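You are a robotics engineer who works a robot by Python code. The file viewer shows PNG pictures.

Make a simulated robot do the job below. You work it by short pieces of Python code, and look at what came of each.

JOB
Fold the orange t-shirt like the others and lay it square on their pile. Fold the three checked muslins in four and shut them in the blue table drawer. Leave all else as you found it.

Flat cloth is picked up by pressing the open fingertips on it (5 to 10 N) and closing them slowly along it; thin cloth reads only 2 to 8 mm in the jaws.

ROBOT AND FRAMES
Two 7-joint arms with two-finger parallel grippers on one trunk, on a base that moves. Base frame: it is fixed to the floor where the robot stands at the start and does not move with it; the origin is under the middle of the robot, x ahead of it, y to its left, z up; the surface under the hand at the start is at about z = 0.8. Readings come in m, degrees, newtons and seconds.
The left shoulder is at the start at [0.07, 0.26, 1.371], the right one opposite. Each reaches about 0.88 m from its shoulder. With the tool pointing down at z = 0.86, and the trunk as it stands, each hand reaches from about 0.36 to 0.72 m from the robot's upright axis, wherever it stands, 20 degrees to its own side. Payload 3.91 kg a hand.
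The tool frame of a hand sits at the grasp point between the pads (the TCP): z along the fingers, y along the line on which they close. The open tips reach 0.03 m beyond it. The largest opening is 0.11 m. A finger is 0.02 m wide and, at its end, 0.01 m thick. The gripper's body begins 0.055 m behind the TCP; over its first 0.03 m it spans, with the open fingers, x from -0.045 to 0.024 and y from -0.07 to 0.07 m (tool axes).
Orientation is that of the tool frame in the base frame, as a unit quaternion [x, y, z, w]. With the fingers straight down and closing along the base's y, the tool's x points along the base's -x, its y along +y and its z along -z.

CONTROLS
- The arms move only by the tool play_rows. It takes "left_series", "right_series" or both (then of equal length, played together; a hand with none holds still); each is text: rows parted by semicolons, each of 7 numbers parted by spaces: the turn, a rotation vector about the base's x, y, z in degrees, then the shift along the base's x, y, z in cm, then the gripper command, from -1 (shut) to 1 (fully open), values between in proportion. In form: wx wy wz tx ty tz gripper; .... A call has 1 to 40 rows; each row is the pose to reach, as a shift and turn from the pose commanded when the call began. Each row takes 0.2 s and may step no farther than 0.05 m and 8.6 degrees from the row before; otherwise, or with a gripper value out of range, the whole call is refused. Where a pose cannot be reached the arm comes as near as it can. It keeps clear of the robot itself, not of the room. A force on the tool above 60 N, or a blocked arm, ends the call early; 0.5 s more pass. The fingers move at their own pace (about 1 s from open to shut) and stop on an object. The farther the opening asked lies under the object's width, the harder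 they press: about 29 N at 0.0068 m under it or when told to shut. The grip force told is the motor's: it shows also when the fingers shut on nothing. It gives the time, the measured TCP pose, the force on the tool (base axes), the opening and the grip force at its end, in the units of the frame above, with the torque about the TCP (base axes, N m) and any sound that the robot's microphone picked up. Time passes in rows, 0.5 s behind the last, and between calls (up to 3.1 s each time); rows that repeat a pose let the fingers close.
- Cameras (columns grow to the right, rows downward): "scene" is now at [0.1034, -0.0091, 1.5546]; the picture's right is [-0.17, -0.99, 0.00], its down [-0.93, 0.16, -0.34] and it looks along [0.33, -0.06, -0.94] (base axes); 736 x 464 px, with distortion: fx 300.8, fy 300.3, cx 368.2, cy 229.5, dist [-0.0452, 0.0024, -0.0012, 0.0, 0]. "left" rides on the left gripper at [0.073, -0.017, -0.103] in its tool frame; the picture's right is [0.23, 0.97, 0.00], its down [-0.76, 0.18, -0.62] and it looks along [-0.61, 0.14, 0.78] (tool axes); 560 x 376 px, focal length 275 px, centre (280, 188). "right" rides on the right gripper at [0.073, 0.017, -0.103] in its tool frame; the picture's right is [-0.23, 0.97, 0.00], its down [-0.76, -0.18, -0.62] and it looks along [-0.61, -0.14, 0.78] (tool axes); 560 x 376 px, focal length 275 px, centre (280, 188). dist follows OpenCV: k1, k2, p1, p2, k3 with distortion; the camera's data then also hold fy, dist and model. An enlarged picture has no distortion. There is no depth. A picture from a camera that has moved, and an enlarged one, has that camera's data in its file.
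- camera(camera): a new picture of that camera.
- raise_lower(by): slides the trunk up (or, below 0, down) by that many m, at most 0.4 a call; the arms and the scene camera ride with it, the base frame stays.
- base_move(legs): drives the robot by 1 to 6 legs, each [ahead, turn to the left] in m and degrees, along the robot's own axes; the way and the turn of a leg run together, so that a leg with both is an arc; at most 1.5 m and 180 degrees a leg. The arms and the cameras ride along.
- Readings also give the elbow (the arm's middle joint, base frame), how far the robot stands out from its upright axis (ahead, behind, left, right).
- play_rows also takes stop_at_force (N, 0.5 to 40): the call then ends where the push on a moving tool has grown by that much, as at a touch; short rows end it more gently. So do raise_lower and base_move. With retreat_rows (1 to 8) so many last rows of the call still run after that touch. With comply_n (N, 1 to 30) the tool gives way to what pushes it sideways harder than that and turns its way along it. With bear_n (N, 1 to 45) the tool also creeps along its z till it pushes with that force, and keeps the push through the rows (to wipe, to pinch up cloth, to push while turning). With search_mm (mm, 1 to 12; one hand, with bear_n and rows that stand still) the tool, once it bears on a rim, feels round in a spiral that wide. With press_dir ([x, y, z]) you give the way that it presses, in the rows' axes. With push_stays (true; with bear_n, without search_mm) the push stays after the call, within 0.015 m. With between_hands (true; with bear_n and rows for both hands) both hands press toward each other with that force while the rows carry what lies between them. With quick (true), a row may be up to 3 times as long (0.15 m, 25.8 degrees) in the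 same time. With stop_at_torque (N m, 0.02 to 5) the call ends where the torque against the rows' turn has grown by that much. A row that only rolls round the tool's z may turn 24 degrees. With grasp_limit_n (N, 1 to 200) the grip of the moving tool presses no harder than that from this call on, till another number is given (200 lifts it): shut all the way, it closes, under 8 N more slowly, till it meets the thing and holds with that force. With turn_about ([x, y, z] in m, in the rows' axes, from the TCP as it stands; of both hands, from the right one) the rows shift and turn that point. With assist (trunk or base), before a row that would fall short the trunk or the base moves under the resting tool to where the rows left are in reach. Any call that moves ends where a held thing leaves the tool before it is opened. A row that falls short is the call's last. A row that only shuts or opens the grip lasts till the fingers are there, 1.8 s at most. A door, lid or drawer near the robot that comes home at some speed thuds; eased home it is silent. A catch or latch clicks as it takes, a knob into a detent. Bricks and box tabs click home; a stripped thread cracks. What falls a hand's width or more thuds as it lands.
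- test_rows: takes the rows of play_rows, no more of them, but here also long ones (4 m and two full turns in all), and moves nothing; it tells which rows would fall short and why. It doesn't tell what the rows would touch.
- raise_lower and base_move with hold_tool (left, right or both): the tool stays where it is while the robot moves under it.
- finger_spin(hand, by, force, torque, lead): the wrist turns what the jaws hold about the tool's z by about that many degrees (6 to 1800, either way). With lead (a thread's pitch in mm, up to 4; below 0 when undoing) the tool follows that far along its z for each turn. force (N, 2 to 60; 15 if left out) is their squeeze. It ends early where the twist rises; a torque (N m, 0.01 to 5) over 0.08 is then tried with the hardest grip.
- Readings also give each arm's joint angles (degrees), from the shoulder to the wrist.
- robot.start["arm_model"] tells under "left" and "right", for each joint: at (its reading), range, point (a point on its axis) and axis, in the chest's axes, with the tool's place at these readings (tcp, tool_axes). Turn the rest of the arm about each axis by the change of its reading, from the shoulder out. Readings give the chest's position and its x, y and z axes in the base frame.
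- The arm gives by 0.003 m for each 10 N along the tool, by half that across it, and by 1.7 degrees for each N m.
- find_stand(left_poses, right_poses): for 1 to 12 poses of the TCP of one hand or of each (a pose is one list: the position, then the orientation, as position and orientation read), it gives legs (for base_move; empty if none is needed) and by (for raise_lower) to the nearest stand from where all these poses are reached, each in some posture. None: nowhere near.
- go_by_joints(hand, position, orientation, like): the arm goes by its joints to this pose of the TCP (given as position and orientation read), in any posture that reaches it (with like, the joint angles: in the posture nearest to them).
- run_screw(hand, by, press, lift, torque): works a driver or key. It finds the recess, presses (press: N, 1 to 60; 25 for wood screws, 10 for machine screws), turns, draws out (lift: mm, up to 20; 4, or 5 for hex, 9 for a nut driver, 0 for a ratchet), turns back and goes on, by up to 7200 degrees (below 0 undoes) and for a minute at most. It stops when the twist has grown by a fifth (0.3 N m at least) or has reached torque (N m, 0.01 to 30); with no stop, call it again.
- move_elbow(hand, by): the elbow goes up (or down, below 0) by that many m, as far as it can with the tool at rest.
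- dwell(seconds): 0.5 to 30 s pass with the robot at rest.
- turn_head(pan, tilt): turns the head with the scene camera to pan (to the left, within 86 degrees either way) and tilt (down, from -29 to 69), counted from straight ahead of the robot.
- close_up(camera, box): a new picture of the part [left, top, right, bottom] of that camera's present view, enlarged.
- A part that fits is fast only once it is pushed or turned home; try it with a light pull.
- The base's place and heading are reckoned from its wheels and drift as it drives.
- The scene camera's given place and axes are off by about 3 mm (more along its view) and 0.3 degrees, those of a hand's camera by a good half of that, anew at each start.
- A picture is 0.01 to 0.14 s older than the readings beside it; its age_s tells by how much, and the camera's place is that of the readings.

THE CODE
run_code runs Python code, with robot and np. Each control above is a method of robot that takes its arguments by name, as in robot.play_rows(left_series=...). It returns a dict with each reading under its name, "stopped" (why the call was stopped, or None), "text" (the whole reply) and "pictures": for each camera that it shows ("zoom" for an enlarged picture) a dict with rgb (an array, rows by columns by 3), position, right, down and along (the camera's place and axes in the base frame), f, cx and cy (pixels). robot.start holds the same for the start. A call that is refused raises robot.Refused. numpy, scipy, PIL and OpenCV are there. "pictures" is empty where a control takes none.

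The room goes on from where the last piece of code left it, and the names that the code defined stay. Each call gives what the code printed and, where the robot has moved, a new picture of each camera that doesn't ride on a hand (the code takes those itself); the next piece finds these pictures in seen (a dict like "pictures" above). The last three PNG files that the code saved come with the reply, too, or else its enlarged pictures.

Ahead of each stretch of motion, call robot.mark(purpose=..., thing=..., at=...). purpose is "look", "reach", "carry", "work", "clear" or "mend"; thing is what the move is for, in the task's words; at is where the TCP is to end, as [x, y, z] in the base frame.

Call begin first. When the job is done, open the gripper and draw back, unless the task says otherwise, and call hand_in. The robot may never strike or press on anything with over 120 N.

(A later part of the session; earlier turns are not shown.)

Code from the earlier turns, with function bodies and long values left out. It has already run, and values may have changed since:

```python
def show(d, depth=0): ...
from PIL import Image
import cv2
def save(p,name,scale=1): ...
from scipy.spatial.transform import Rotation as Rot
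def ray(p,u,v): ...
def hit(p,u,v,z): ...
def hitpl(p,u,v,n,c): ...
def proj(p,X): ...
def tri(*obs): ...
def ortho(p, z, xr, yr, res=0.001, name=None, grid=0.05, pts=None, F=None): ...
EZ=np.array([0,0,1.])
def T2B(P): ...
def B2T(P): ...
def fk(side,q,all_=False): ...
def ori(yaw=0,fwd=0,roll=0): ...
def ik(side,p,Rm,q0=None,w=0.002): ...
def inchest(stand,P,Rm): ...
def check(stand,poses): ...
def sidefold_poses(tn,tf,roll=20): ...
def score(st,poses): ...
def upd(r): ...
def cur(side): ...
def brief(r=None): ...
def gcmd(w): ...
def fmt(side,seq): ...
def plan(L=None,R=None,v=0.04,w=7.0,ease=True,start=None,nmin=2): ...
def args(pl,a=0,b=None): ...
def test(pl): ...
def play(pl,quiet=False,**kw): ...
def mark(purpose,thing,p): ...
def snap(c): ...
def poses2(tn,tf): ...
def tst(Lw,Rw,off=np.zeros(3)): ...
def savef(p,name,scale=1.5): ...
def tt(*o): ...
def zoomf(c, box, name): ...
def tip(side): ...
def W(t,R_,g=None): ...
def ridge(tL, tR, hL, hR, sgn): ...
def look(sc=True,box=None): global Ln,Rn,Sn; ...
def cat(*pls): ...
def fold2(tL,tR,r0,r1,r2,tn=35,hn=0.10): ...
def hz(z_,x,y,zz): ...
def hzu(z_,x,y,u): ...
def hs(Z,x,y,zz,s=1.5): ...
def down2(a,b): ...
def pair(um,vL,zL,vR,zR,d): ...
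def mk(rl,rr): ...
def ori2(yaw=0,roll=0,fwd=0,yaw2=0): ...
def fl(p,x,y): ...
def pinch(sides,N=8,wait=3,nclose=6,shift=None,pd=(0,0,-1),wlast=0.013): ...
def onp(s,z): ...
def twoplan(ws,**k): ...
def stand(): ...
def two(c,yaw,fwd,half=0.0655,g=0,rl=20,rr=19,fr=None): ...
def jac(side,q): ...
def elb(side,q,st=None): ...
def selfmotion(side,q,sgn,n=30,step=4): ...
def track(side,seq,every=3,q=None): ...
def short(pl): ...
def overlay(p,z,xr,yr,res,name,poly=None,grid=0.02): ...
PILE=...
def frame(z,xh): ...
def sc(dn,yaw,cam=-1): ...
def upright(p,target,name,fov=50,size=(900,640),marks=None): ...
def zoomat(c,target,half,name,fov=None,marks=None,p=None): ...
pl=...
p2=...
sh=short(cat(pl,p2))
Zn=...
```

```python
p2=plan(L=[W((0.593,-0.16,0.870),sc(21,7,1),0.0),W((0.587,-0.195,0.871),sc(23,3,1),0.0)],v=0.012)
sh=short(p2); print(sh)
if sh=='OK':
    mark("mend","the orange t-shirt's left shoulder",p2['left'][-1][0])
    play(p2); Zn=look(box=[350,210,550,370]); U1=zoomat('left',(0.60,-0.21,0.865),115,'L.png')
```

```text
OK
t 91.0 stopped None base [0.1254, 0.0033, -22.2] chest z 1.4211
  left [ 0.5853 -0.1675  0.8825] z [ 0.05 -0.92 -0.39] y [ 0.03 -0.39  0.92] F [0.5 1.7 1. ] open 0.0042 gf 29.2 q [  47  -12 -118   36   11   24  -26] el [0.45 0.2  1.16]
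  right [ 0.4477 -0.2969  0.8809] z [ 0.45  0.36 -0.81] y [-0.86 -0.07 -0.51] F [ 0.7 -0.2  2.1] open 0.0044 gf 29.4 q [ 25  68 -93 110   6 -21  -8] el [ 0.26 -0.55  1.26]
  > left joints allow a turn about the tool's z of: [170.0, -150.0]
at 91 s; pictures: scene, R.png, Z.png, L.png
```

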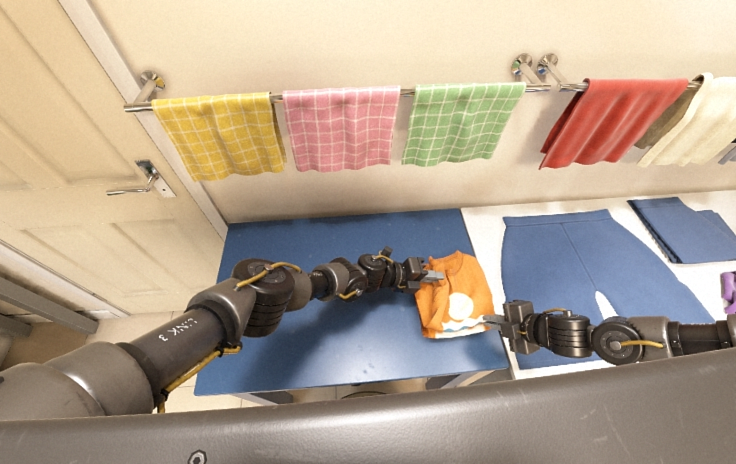

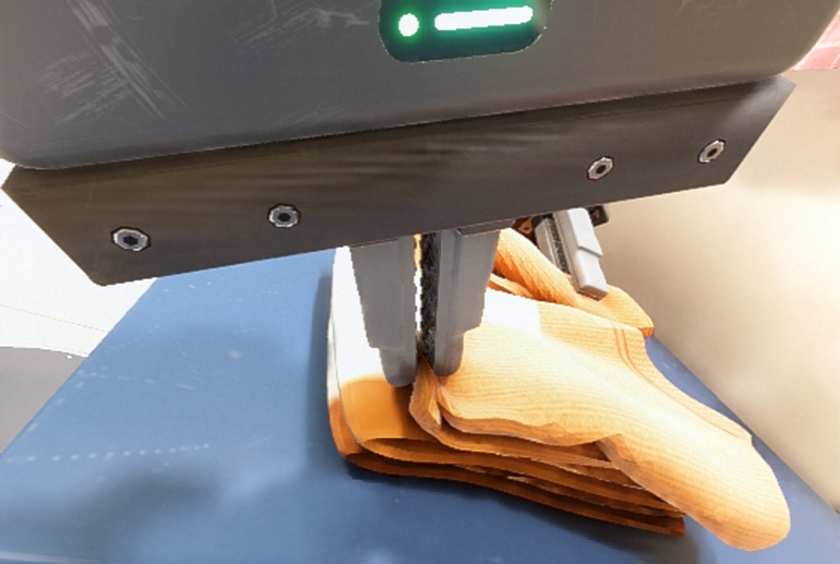

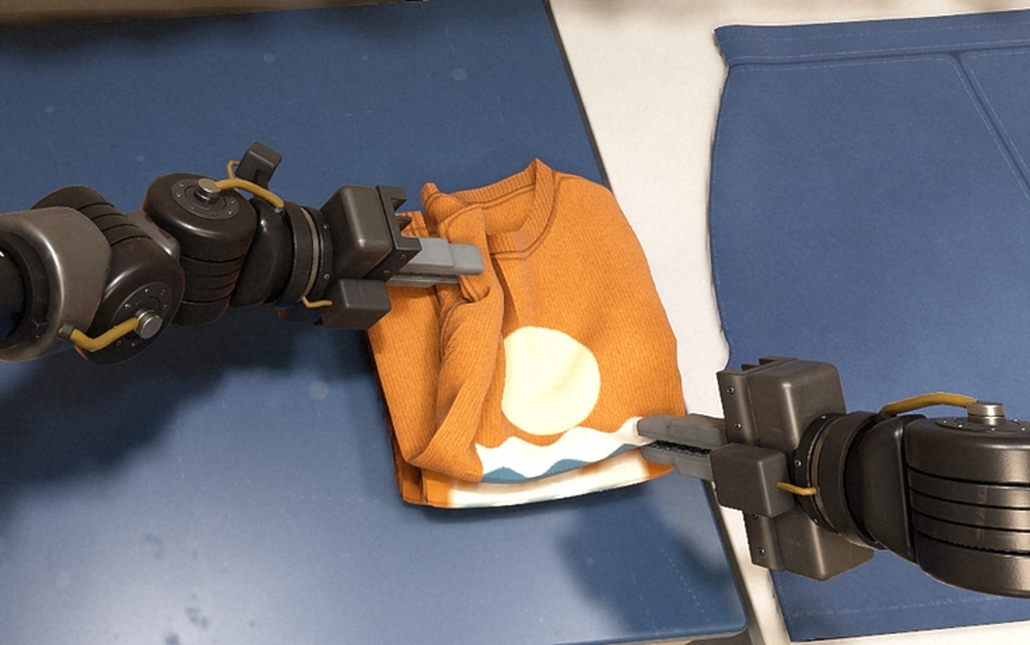

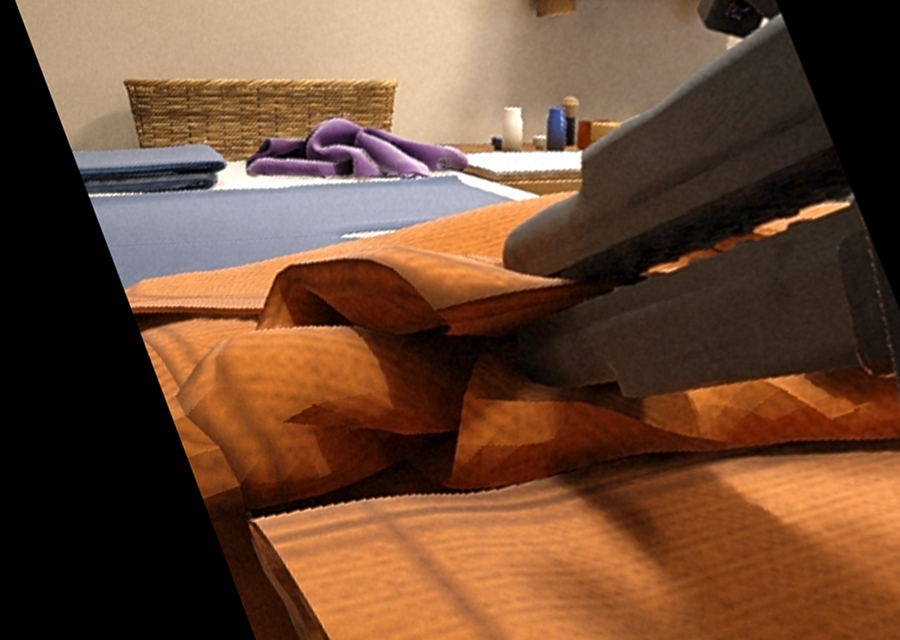

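Request:
run_code()

```text
interrupted: the environment was restarted before this call returned. Its effects may or may not have happened - check before re-running it.
```

```python
print([n for n in ('ST','plan','play','look','two','sc','zoomat','PILE','GR') if n in globals()])
c=robot.camera(camera='left'); print(c['text'])
print('left cam at',c['pictures']['left']['position'])
if 'ST' in globals():
    brief(); print('last left cam at',Ln['position'])
    Zn=look(box=[350,210,550,370])
```

```text
['ST', 'plan', 'play', 'look', 'two', 'sc', 'zoomat', 'PILE', 'GR']
taken
left cam at [ 0.5816 -0.2988  0.9067]
t 91.0 stopped None base [0.1254, 0.0033, -22.2] chest z 1.4211
  left [ 0.5853 -0.1675  0.8825] z [ 0.05 -0.92 -0.39] y [ 0.03 -0.39  0.92] F [0.5 1.7 1. ] open 0.0042 gf 29.2 q [  47  -12 -118   36   11   24  -26] el [0.45 0.2  1.16]
  right [ 0.4477 -0.2969  0.8809] z [ 0.45  0.36 -0.81] y [-0.86 -0.07 -0.51] F [ 0.7 -0.2  2.1] open 0.0044 gf 29.4 q [ 25  68 -93 110   6 -21  -8] el [ 0.26 -0.55  1.26]
  > left joints allow a turn about the tool's z of: [170.0, -150.0]
last left cam at [ 0.5816 -0.2988  0.9067]
at 91 s; pictures: L.png, R.png, Z.png
```

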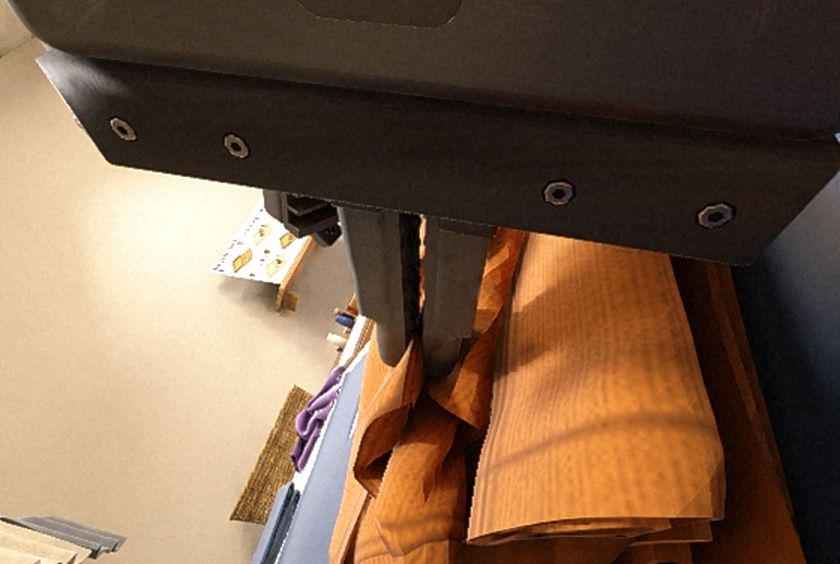

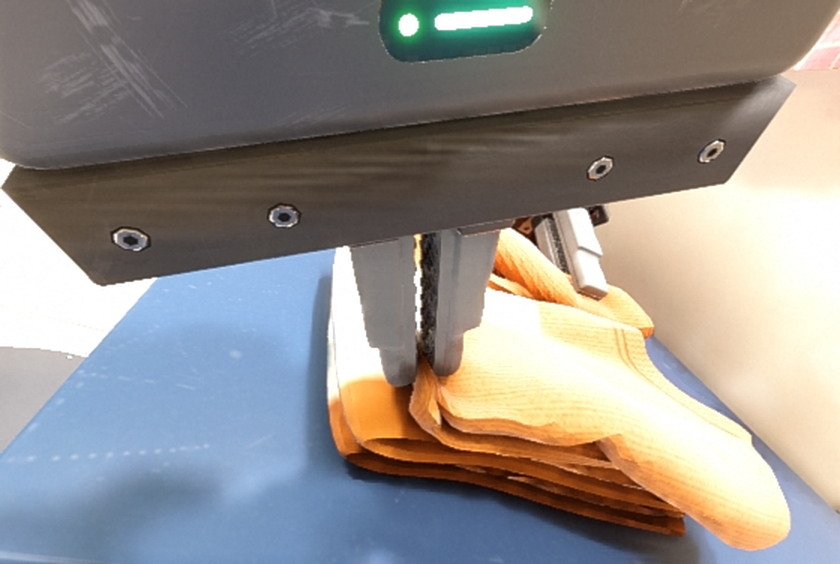

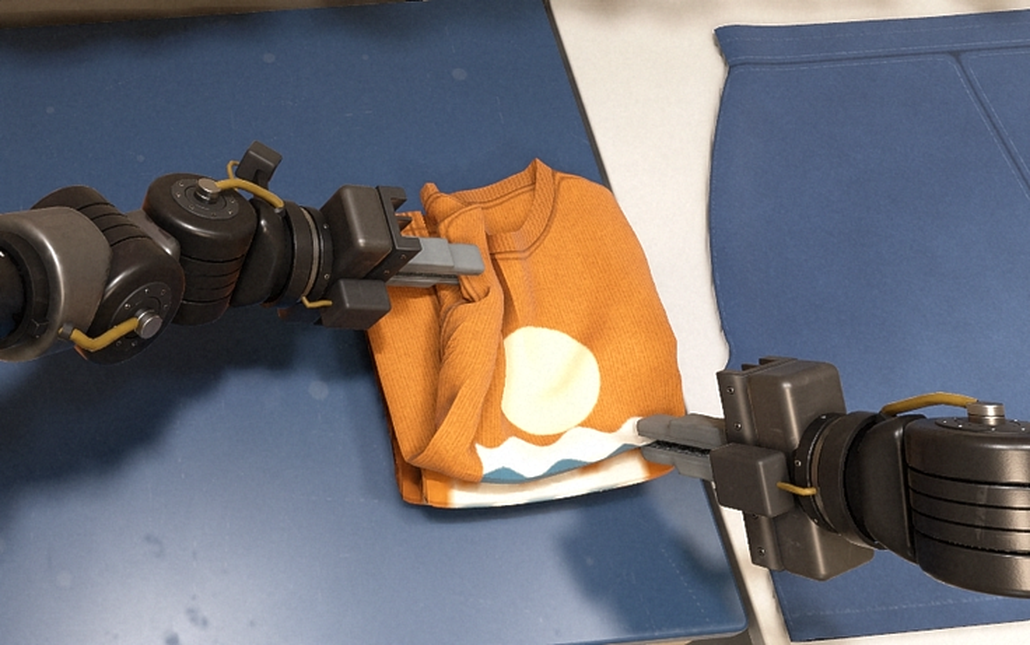

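```python
p1=plan(L=[W((0.593,-0.16,0.870),sc(21,7,1),0.0),W((0.591,-0.124,0.867),sc(22,10,1),0.0)],v=0.018)
a=p1['left'][-1]
p2=plan(L=[(a[0],a[1],0.022)],start={'left':a},ease=False)
p3=plan(L=[W((0.585,-0.095,0.866),sc(26,10,1),0.03),W((0.578,-0.065,0.878),sc(40,10,1),0.04),W((0.575,-0.085,0.905),sc(60,10,1),0.055),W((0.575,-0.12,0.90),sc(76,8,1),0.065)],start={'left':p2['left'][-1]},v=0.025)
pl=cat(p1,p2,p3); sh=short(pl); print(sh,len(pl['left']))
if sh=='OK':
    mark("mend","the orange t-shirt's left shoulder",pl['left'][-1][0])
    play(pl); Zn=look(box=[350,210,550,370]); U1=zoomat('left',(0.59,-0.135,0.855),110,'R.png')
```

```text
OK 19
t 100.2 stopped None base [0.1254, 0.0033, -22.2] chest z 1.422
  left [ 0.5742 -0.1131  0.9292] z [ 0.03 -0.24 -0.97] y [ 0.13 -0.96  0.24] F [-0.   0.6  0.4] open 0.0642 gf 0.0 q [  71  -19 -117   58  -49   -4   -3] el [0.52 0.15 1.3 ]
  right [ 0.4478 -0.2971  0.8808] z [ 0.45  0.36 -0.81] y [-0.86 -0.07 -0.51] F [ 0.6 -0.2  2.2] open 0.0044 gf 29.4 q [ 25  67 -93 110   7 -21  -9] el [ 0.26 -0.55  1.26]
  > left joints allow a turn about the tool's z of: [180.0, -200.0]
at 100 s; pictures: scene, L.png, Z.png, R.png
```

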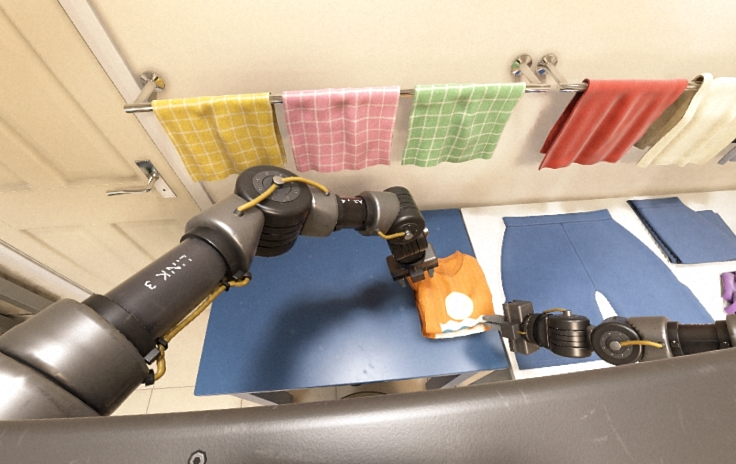

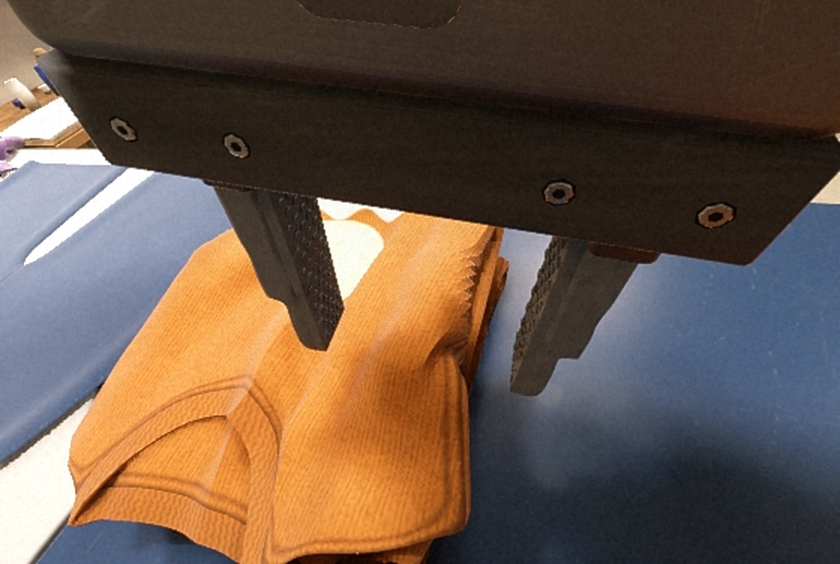

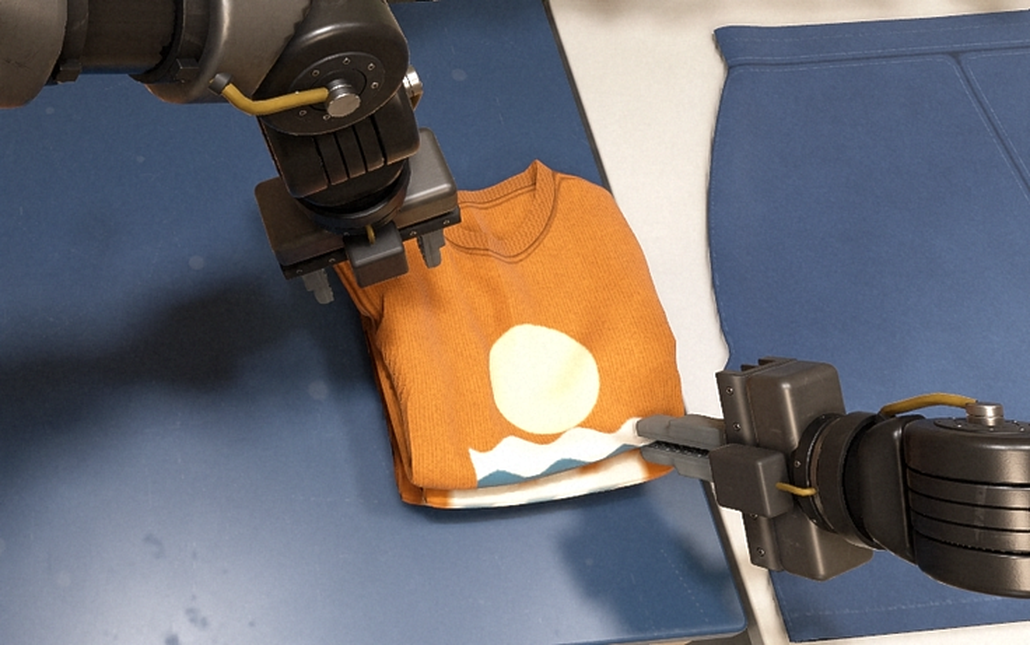

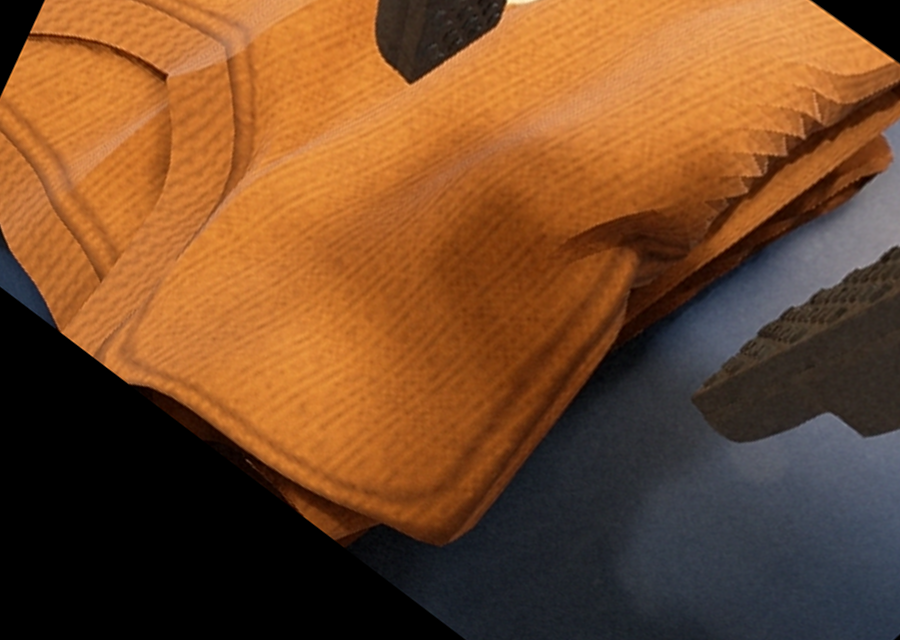

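```python
print('notch',tt(fl(Ln,456,358),(Zn,381/1.4,316/1.4)))
print('collar R',tt(fl(Ln,68,525),(Zn,537/1.4,160/1.4)))
print('neck front',tt(fl(Ln,247,377),(Zn,501/1.4,264/1.4)))
for zz in (0.835,0.845,0.855,0.865):
    print(zz,'corner',hz(Ln,464,530,zz),'edge',hz(Ln,471,480,zz),hz(Ln,468,400,zz),'| scene edge',hs(Zn,336,268,zz,1.4),hs(Zn,364,311,zz,1.4))
overlay(Zn,0.855,(0.40,0.72),(-0.38,-0.02),0.0004,'o0.png',[(a-0.011,b) for a,b in PILE])
overlay(Ln,0.855,(0.40,0.72),(-0.38,-0.02),0.0004,'o1.png',[(a-0.011,b) for a,b in PILE])
```

```text
notch (array([ 0.5555, -0.1224,  0.8646]), array([0.0026, 0.0026]))
collar R (array([ 0.6736, -0.2689,  0.8557]), array([0.0007, 0.0007]))
neck front (array([ 0.589 , -0.219 ,  0.8631]), array([0.0021, 0.0021]))
0.835 corner [ 0.615 -0.102  0.835] edge [ 0.596 -0.105  0.835] [ 0.561 -0.117  0.835] | scene edge [ 0.609 -0.106  0.835] [ 0.573 -0.12   0.835]
0.845 corner [ 0.616 -0.1    0.845] edge [ 0.598 -0.103  0.845] [ 0.565 -0.114  0.845] | scene edge [ 0.604 -0.104  0.845] [ 0.569 -0.118  0.845]
0.855 corner [ 0.617 -0.098  0.855] edge [ 0.6   -0.101  0.855] [ 0.569 -0.111  0.855] | scene edge [ 0.599 -0.102  0.855] [ 0.565 -0.116  0.855]
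0.865 corner [ 0.619 -0.096  0.865] edge [ 0.603 -0.098  0.865] [ 0.573 -0.108  0.865] | scene edge [ 0.595 -0.1    0.865] [ 0.561 -0.114  0.865]
at 100 s; pictures: o0.png, o1.png
```

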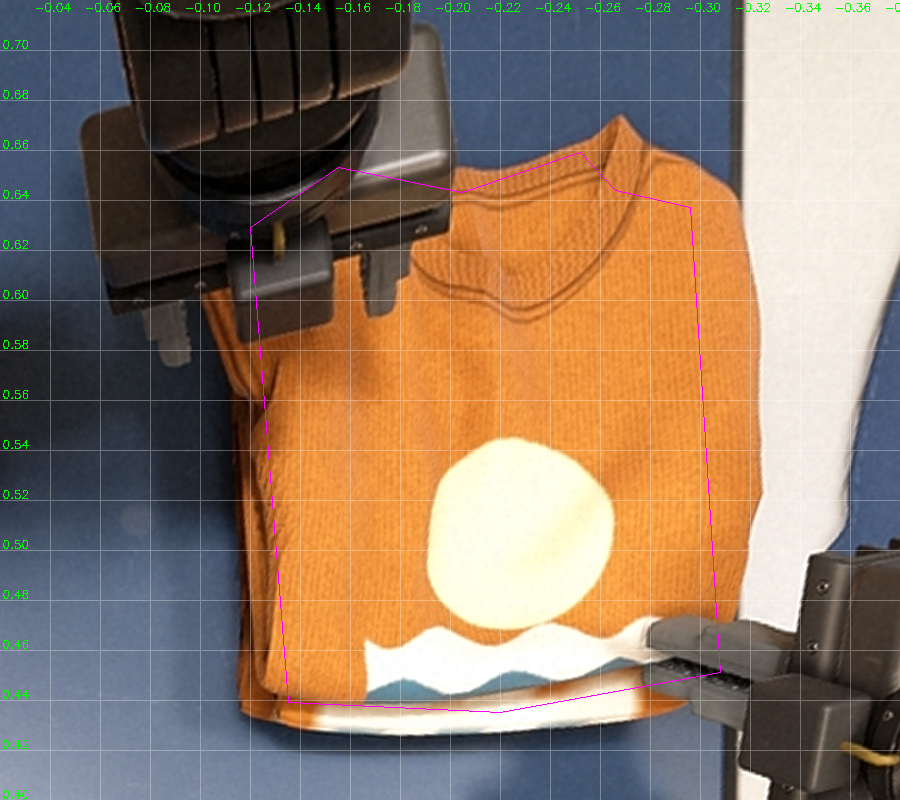

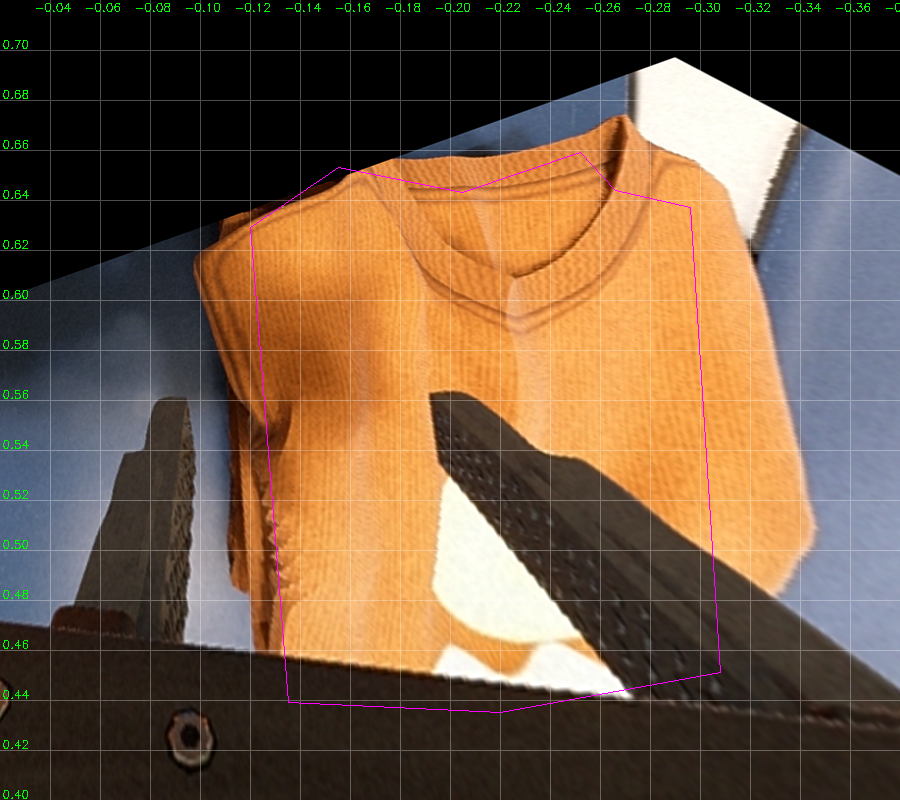

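```python
Rv=sc(86,8,1)
c=np.array([0.593,-0.146,0.853])
p1=plan(L=[W(c+[0,0.002,0.025],Rv,0.046),W(c,Rv,0.046)],v=0.014)
p2={'left':[W(c,Rv,w) for w in (0.039,0.032,0.025,0.018,0.011,0.0,0.0)]}
pl=cat(p1,p2); sh=short(pl); print(sh)
if sh=='OK':
    mark("mend","the orange t-shirt's left shoulder",pl['left'][-1][0])
    play(pl); Zn=look(box=[350,210,550,370]); z=zoomf('left',[250,280,640,540],'R.png')
```

```text
left 2.. 14 joint 2 at its end (1 is at the shoulder); short by 0.009 m and 3.0 degrees
at 100 s; pictures: scene
```

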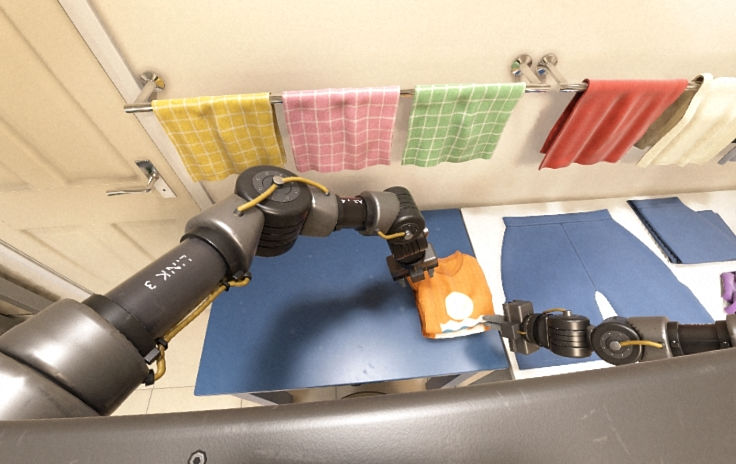

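```python
def scf(dn,yaw,fwd):
    R_=sc(dn,yaw,1); return Rot.from_rotvec(R_[:,1]*np.radians(fwd)).as_matrix()@R_
print(scf(84,8,15)[:,2])
for dn,fw in ((84,15),(80,15),(76,15),(80,-12),(76,0),(72,10),(72,0)):
    Rv=scf(dn,8,fw)
    p1=plan(L=[W(c+[0,0.002,0.025],Rv,0.046),W(c,Rv,0.046),W(c+[0,-0.02,0.035],scf(55,8,fw),0),W(c+[0,-0.012,0.01],scf(30,8,fw/2),0)],v=0.014)
    print(dn,fw,short(p1))
```

```text
[ 0.2704 -0.064  -0.9606]
84 15 left 2.. 8 the arm would meet the robot's body; short by 0.006 m and 3.0 degrees
80 15 left 3.. 7 the arm would meet the robot's body; short by 0.012 m and 5.0 degrees
76 15 left 4.. 6 the arm would meet the robot's body; short by 0.008 m and 1.0 degrees
80 -12 left 2.. 9 joint 2 at its end (1 is at the shoulder); short by 0.006 m and 2.0 degrees
76 0 left 3.. 7 the arm would meet the robot's body; short by 0.01 m and 0.0 degrees
72 10 OK
72 0 left 5.. 6 the arm would meet the robot's body; short by 0.013 m and 0.0 degrees
at 100 s; pictures: scene
```

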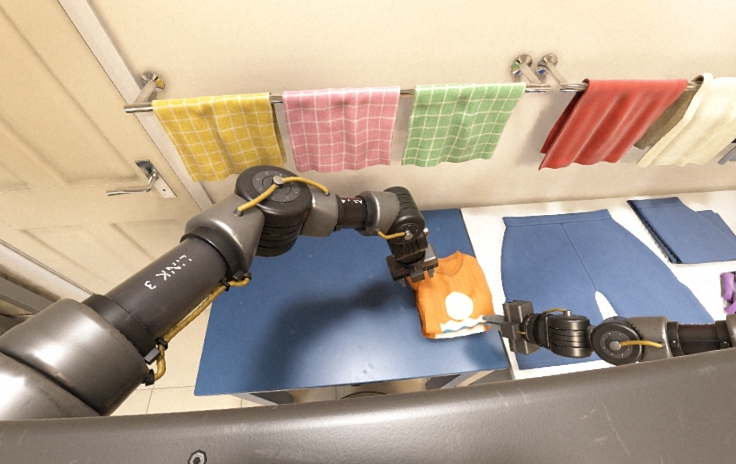

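```python
c=np.array([0.596,-0.149,0.857]); done=False
for dn,fw in ((80,28),(77,25),(75,20),(73,14),(72,10)):
    Rv=scf(dn,8,fw); lift=0.01*np.sin(np.radians(fw))
    cz=lambda w: np.array([c[0],c[1],0.8515+lift+0.5*w*np.cos(np.radians(dn))])
    p1=plan(L=[W(cz(0.052)+[0,0.002,0.022],Rv,0.052),W(cz(0.052),Rv,0.052)],v=0.014)
    p2={'left':[W(cz(max(w,0.012)),Rv,w) for w in (0.045,0.038,0.031,0.024,0.017,0.011,0.0,0.0)]}
    pl=cat(p1,p2); sh=short(pl); print(dn,fw,sh)
    if sh=='OK':
        mark("mend","the orange t-shirt's left shoulder",pl['left'][-1][0])
        play(pl); Zn=look(box=[350,210,550,370]); z=zoomf('left',[250,280,640,540],'R.png'); DF=(dn,fw); break
```

```text
80 28 left 3.. 16 the arm would meet the robot's body; short by 0.006 m and 5.0 degrees
77 25 left 5.. 16 the arm would meet the robot's body; short by 0.01 m and 4.0 degrees
75 20 left 5.. 15 the arm would meet the robot's body; short by 0.006 m and 0.0 degrees
73 14 left 10.. 15 the arm would meet the robot's body; short by 0.003 m and 0.0 degrees
72 10 OK
t 104.8 stopped None base [0.1254, 0.0033, -22.2] chest z 1.4211
  left [ 0.5895 -0.1403  0.886 ] z [ 0.22 -0.27 -0.94] y [ 0.13 -0.94  0.3 ] F [-0.2  1.   0.9] open 0.0042 gf 29.0 q [ 53 -19 -93  45 -46 -32 -33] el [0.47 0.15 1.21]
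  right [ 0.4476 -0.2968  0.8809] z [ 0.45  0.36 -0.81] y [-0.86 -0.07 -0.51] F [ 0.2 -0.2  2.3] open 0.0044 gf 29.0 q [ 25  68 -93 110   6 -21  -8] el [ 0.26 -0.55  1.26]
  > left joints allow a turn about the tool's z of: [10.0, 0.0]
at 105 s; pictures: scene, L.png, Z.png, R.png
```

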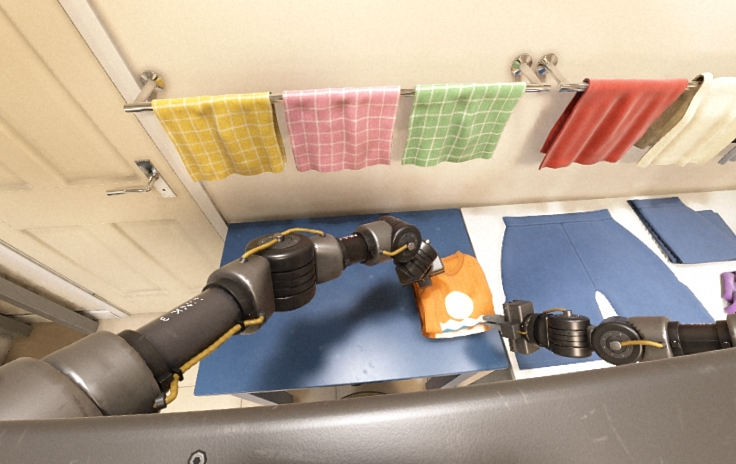

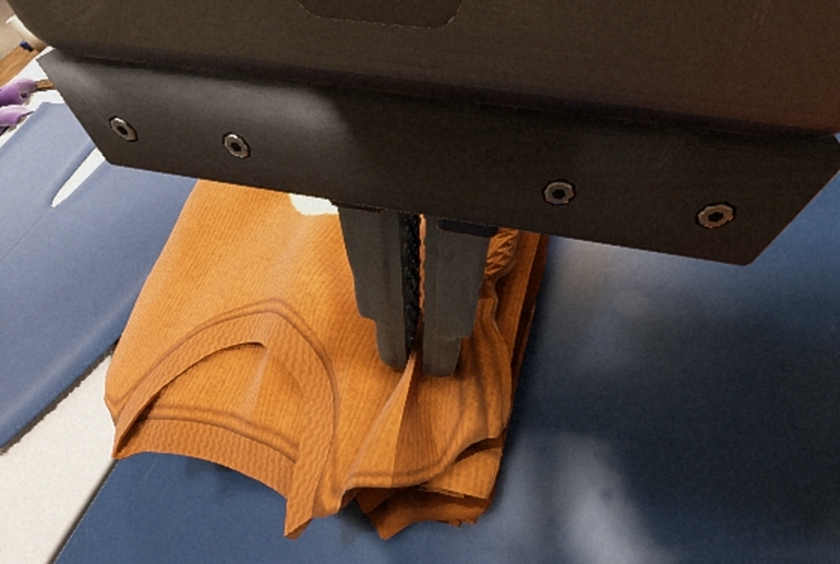

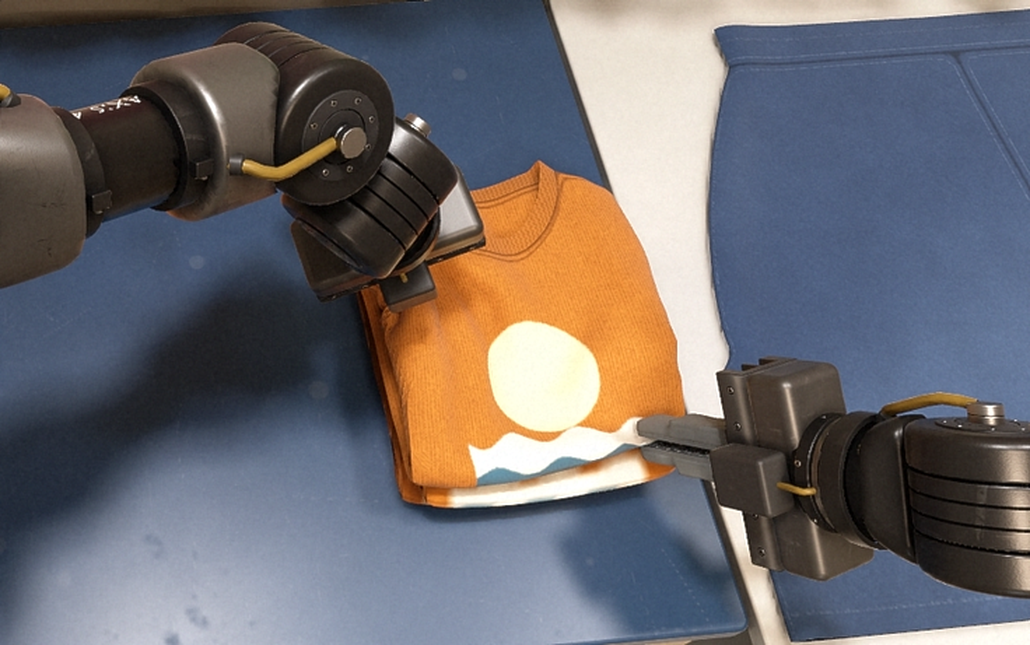

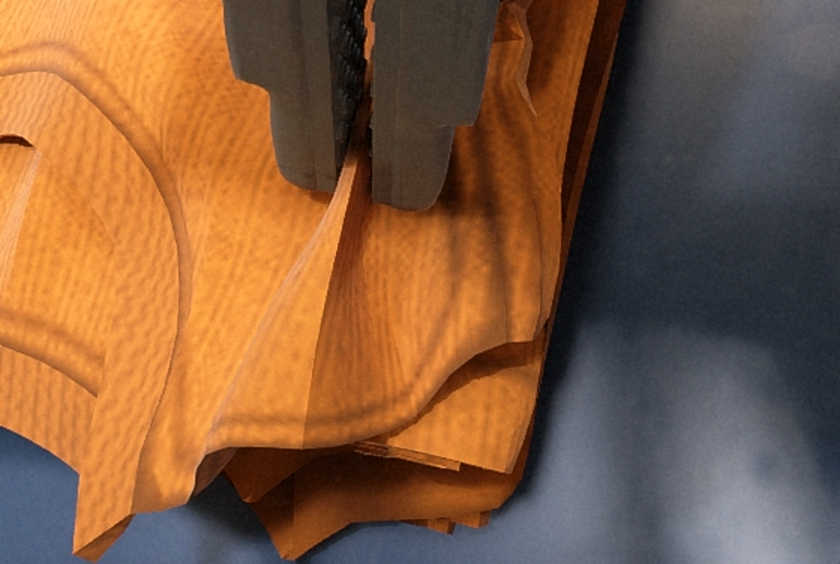

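```python
print(tip('left'))
pl=plan(L=[W((0.592,-0.157,0.885),scf(62,8,8),0),W((0.580,-0.178,0.915),scf(40,8,4),0),W((0.574,-0.186,0.922),scf(24,8,0),0)],v=0.015)
sh=short(pl); print(sh)
if sh=='OK':
    mark("mend","the orange t-shirt's left shoulder",pl['left'][-1][0])
    play(pl); Zn=look(box=[350,210,550,370]); U1=zoomat('left',(0.59,-0.18,0.885),130,'R.png')
```

```text
[ 0.5961 -0.1484  0.8579]
OK
t 107.2 stopped None base [0.1254, 0.0033, -22.2] chest z 1.4211
  left [ 0.5701 -0.1584  0.934 ] z [ 0.13 -0.9  -0.41] y [ 0.06 -0.4   0.91] F [ 0.5  1.3 -0.1] open 0.0039 gf 29.1 q [ 42   0 -89  64 -11   3 -49] el [0.45 0.28 1.14]
  right [ 0.4476 -0.2969  0.8809] z [ 0.45  0.36 -0.81] y [-0.86 -0.07 -0.51] F [ 0.1 -0.2  2.1] open 0.0044 gf 28.9 q [ 25  68 -93 110   6 -21  -8] el [ 0.26 -0.55  1.26]
  > left joints allow a turn about the tool's z of: [170.0, -140.0]
at 107 s; pictures: scene, L.png, Z.png, R.png
```

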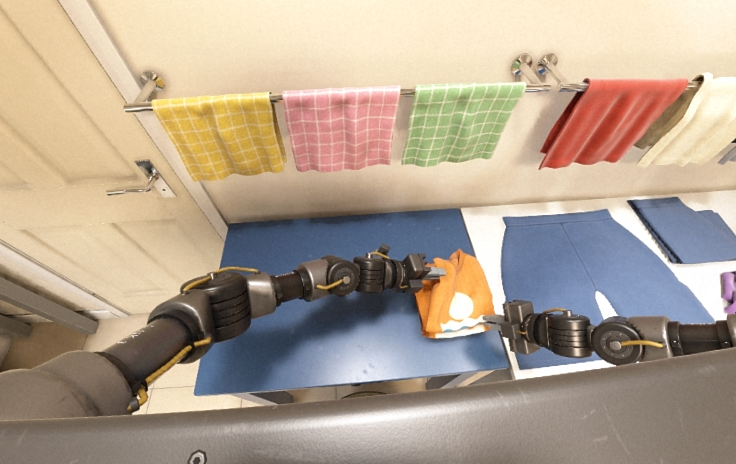

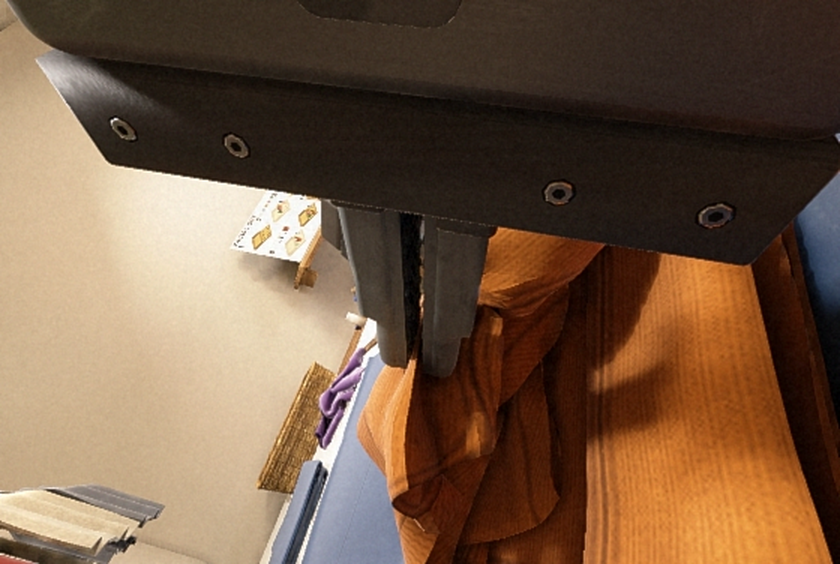

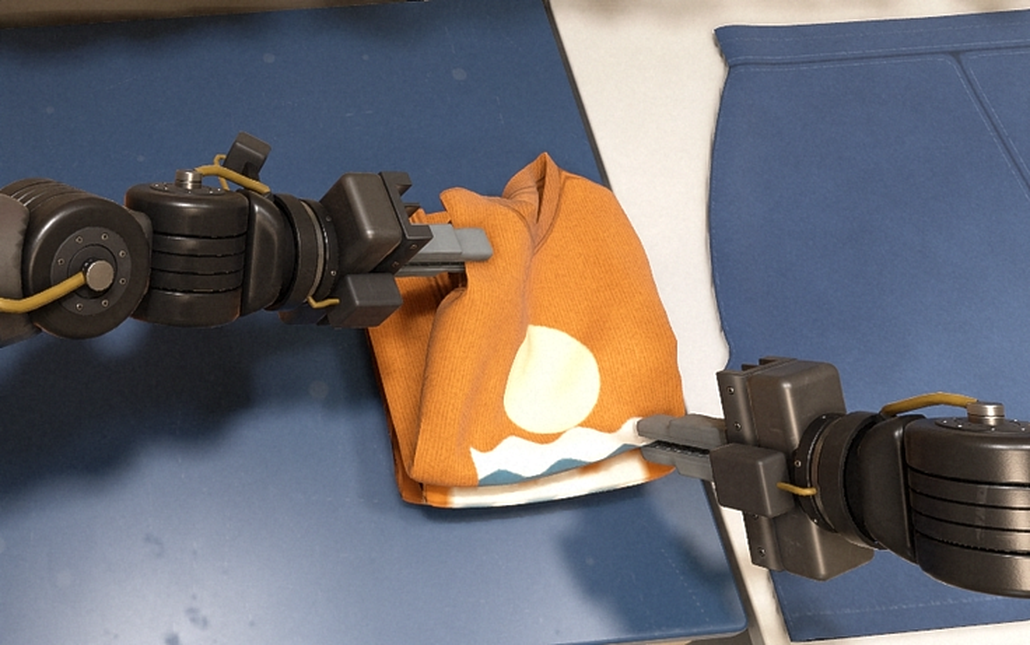

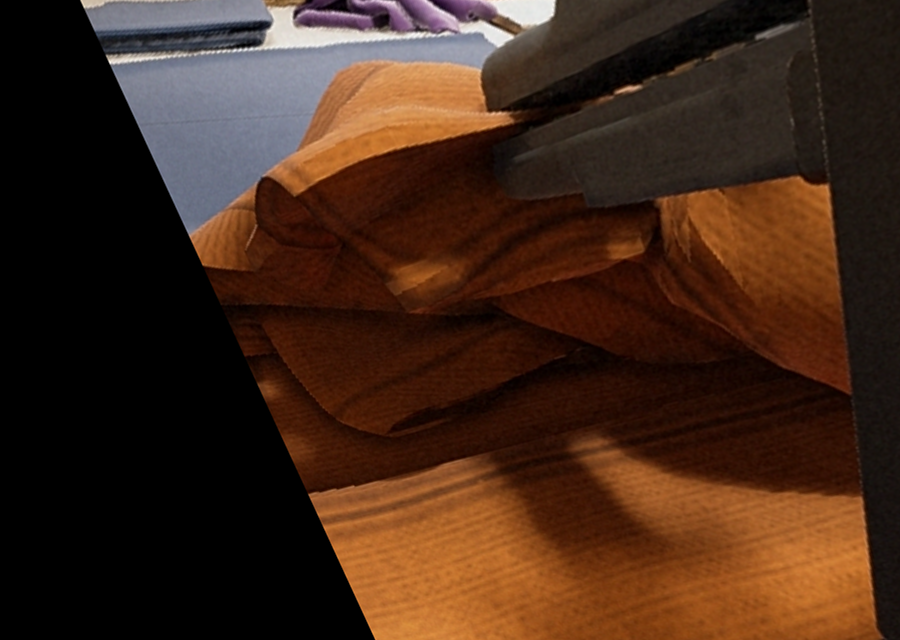

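```python
pl=plan(L=[W((0.581,-0.181,0.896),scf(22,8,0),0),W((0.590,-0.163,0.879),scf(21,8,0),0),W((0.596,-0.146,0.870),scf(21,8,0),0)],v=0.012)
sh=short(pl); print(sh)
if sh=='OK':
    mark("mend","the orange t-shirt's left shoulder",pl['left'][-1][0])
    play(pl); Zn=look(box=[350,210,550,370]); U1=zoomat('left',(0.60,-0.15,0.862),120,'R.png')
```

```text
OK
t 109.5 stopped None base [0.1254, 0.0033, -22.2] chest z 1.4211
  left [ 0.5923 -0.1193  0.8809] z [ 0.13 -0.93 -0.36] y [ 0.05 -0.35  0.93] F [0.  1.  0.2] open 0.0036 gf 28.8 q [ 40  -1 -90  48  -8  20 -53] el [0.43 0.27 1.13]
  right [ 0.4476 -0.2969  0.8809] z [ 0.45  0.36 -0.81] y [-0.86 -0.07 -0.51] F [ 0.2 -0.2  2.3] open 0.0044 gf 29.1 q [ 25  68 -93 110   6 -21  -8] el [ 0.26 -0.55  1.26]
  > left joints allow a turn about the tool's z of: [170.0, -170.0]
at 110 s; pictures: scene, L.png, Z.png, R.png
```

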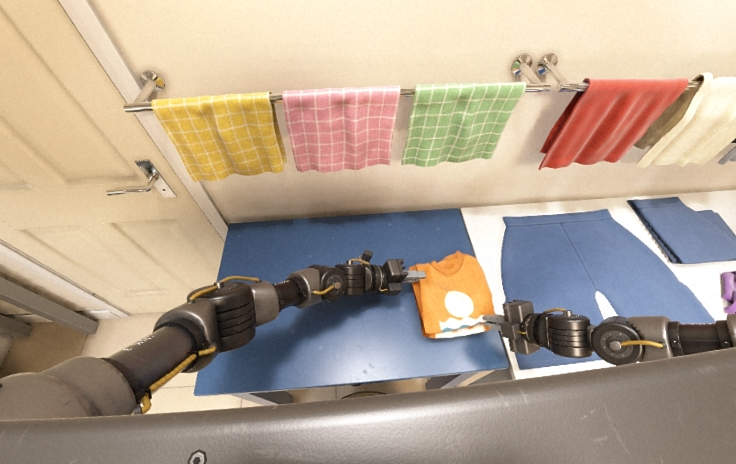

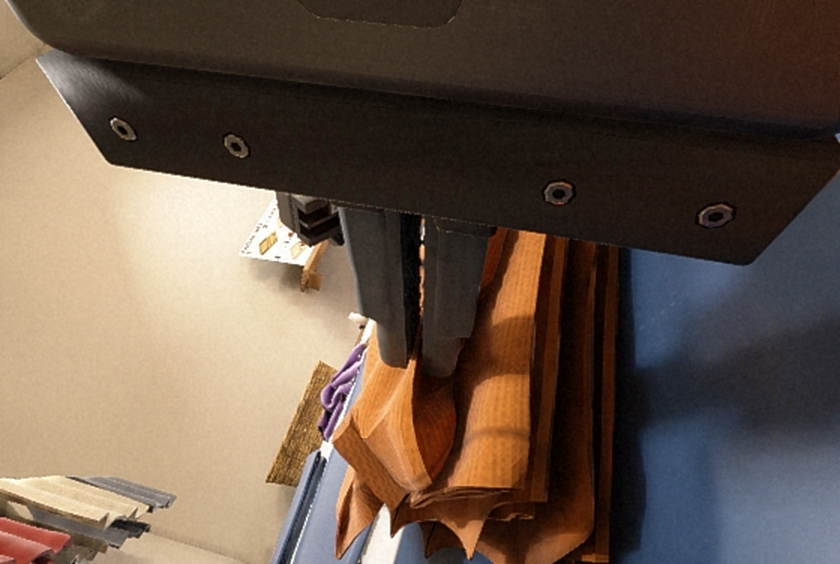

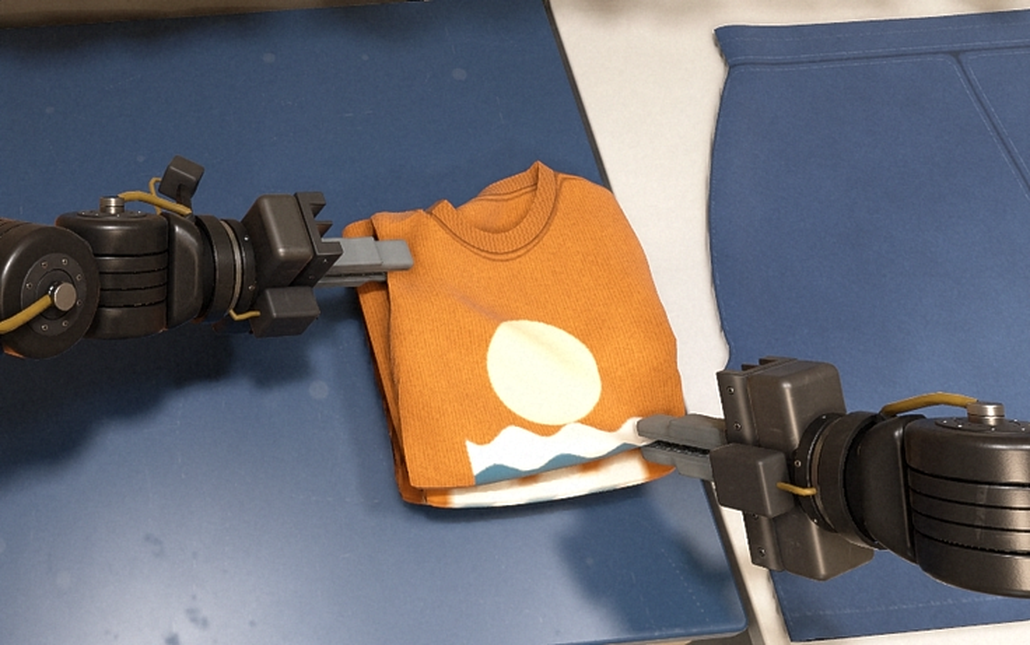

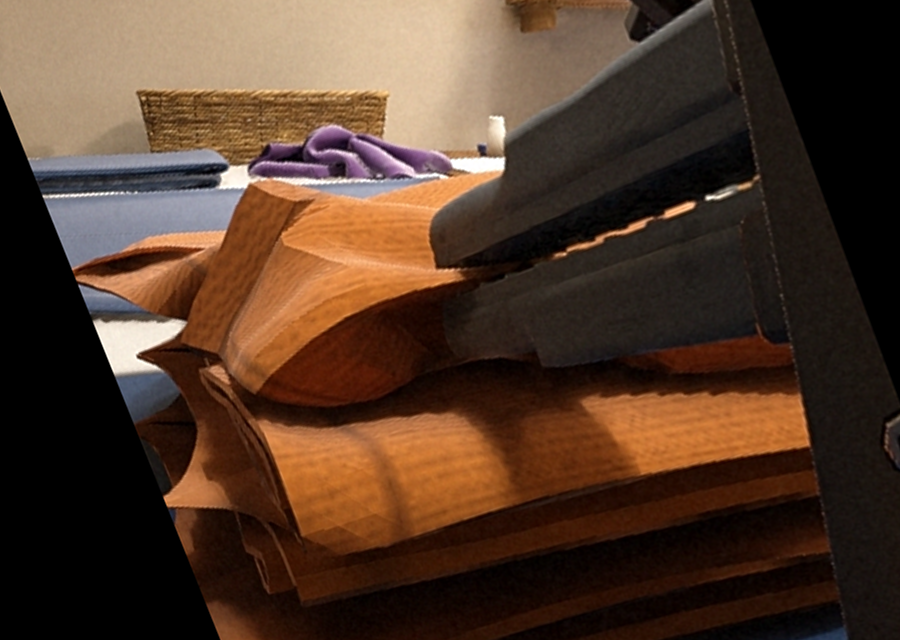

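```python
pl=plan(L=[W((0.596,-0.153,0.888),scf(20,8,-4),0),W((0.600,-0.166,0.908),scf(19,8,-10),0)],v=0.012)
sh=short(pl); print(sh)
if sh=='OK':
    mark("mend","the orange t-shirt's collar",pl['left'][-1][0])
    play(pl); Zn=look(box=[350,210,550,370]); U1=zoomat('left',(0.615,-0.17,0.885),120,'R.png')
```

```text
OK
t 111.2 stopped None base [0.1254, 0.0033, -22.2] chest z 1.4211
  left [ 0.6018 -0.1368  0.9172] z [-0.04 -0.95 -0.32] y [ 0.04 -0.32  0.95] F [0.1 1.2 0.4] open 0.0036 gf 28.9 q [ 46  -5 -92  41 -15  31 -50] el [0.46 0.24 1.16]
  right [ 0.4476 -0.2968  0.881 ] z [ 0.45  0.36 -0.81] y [-0.86 -0.07 -0.51] F [ 0.1 -0.3  2.2] open 0.0044 gf 29.5 q [ 25  68 -93 110   6 -21  -8] el [ 0.26 -0.55  1.26]
  > left joints allow a turn about the tool's z of: [180.0, -270.0]
at 113 s; pictures: scene, L.png, Z.png, R.png
```

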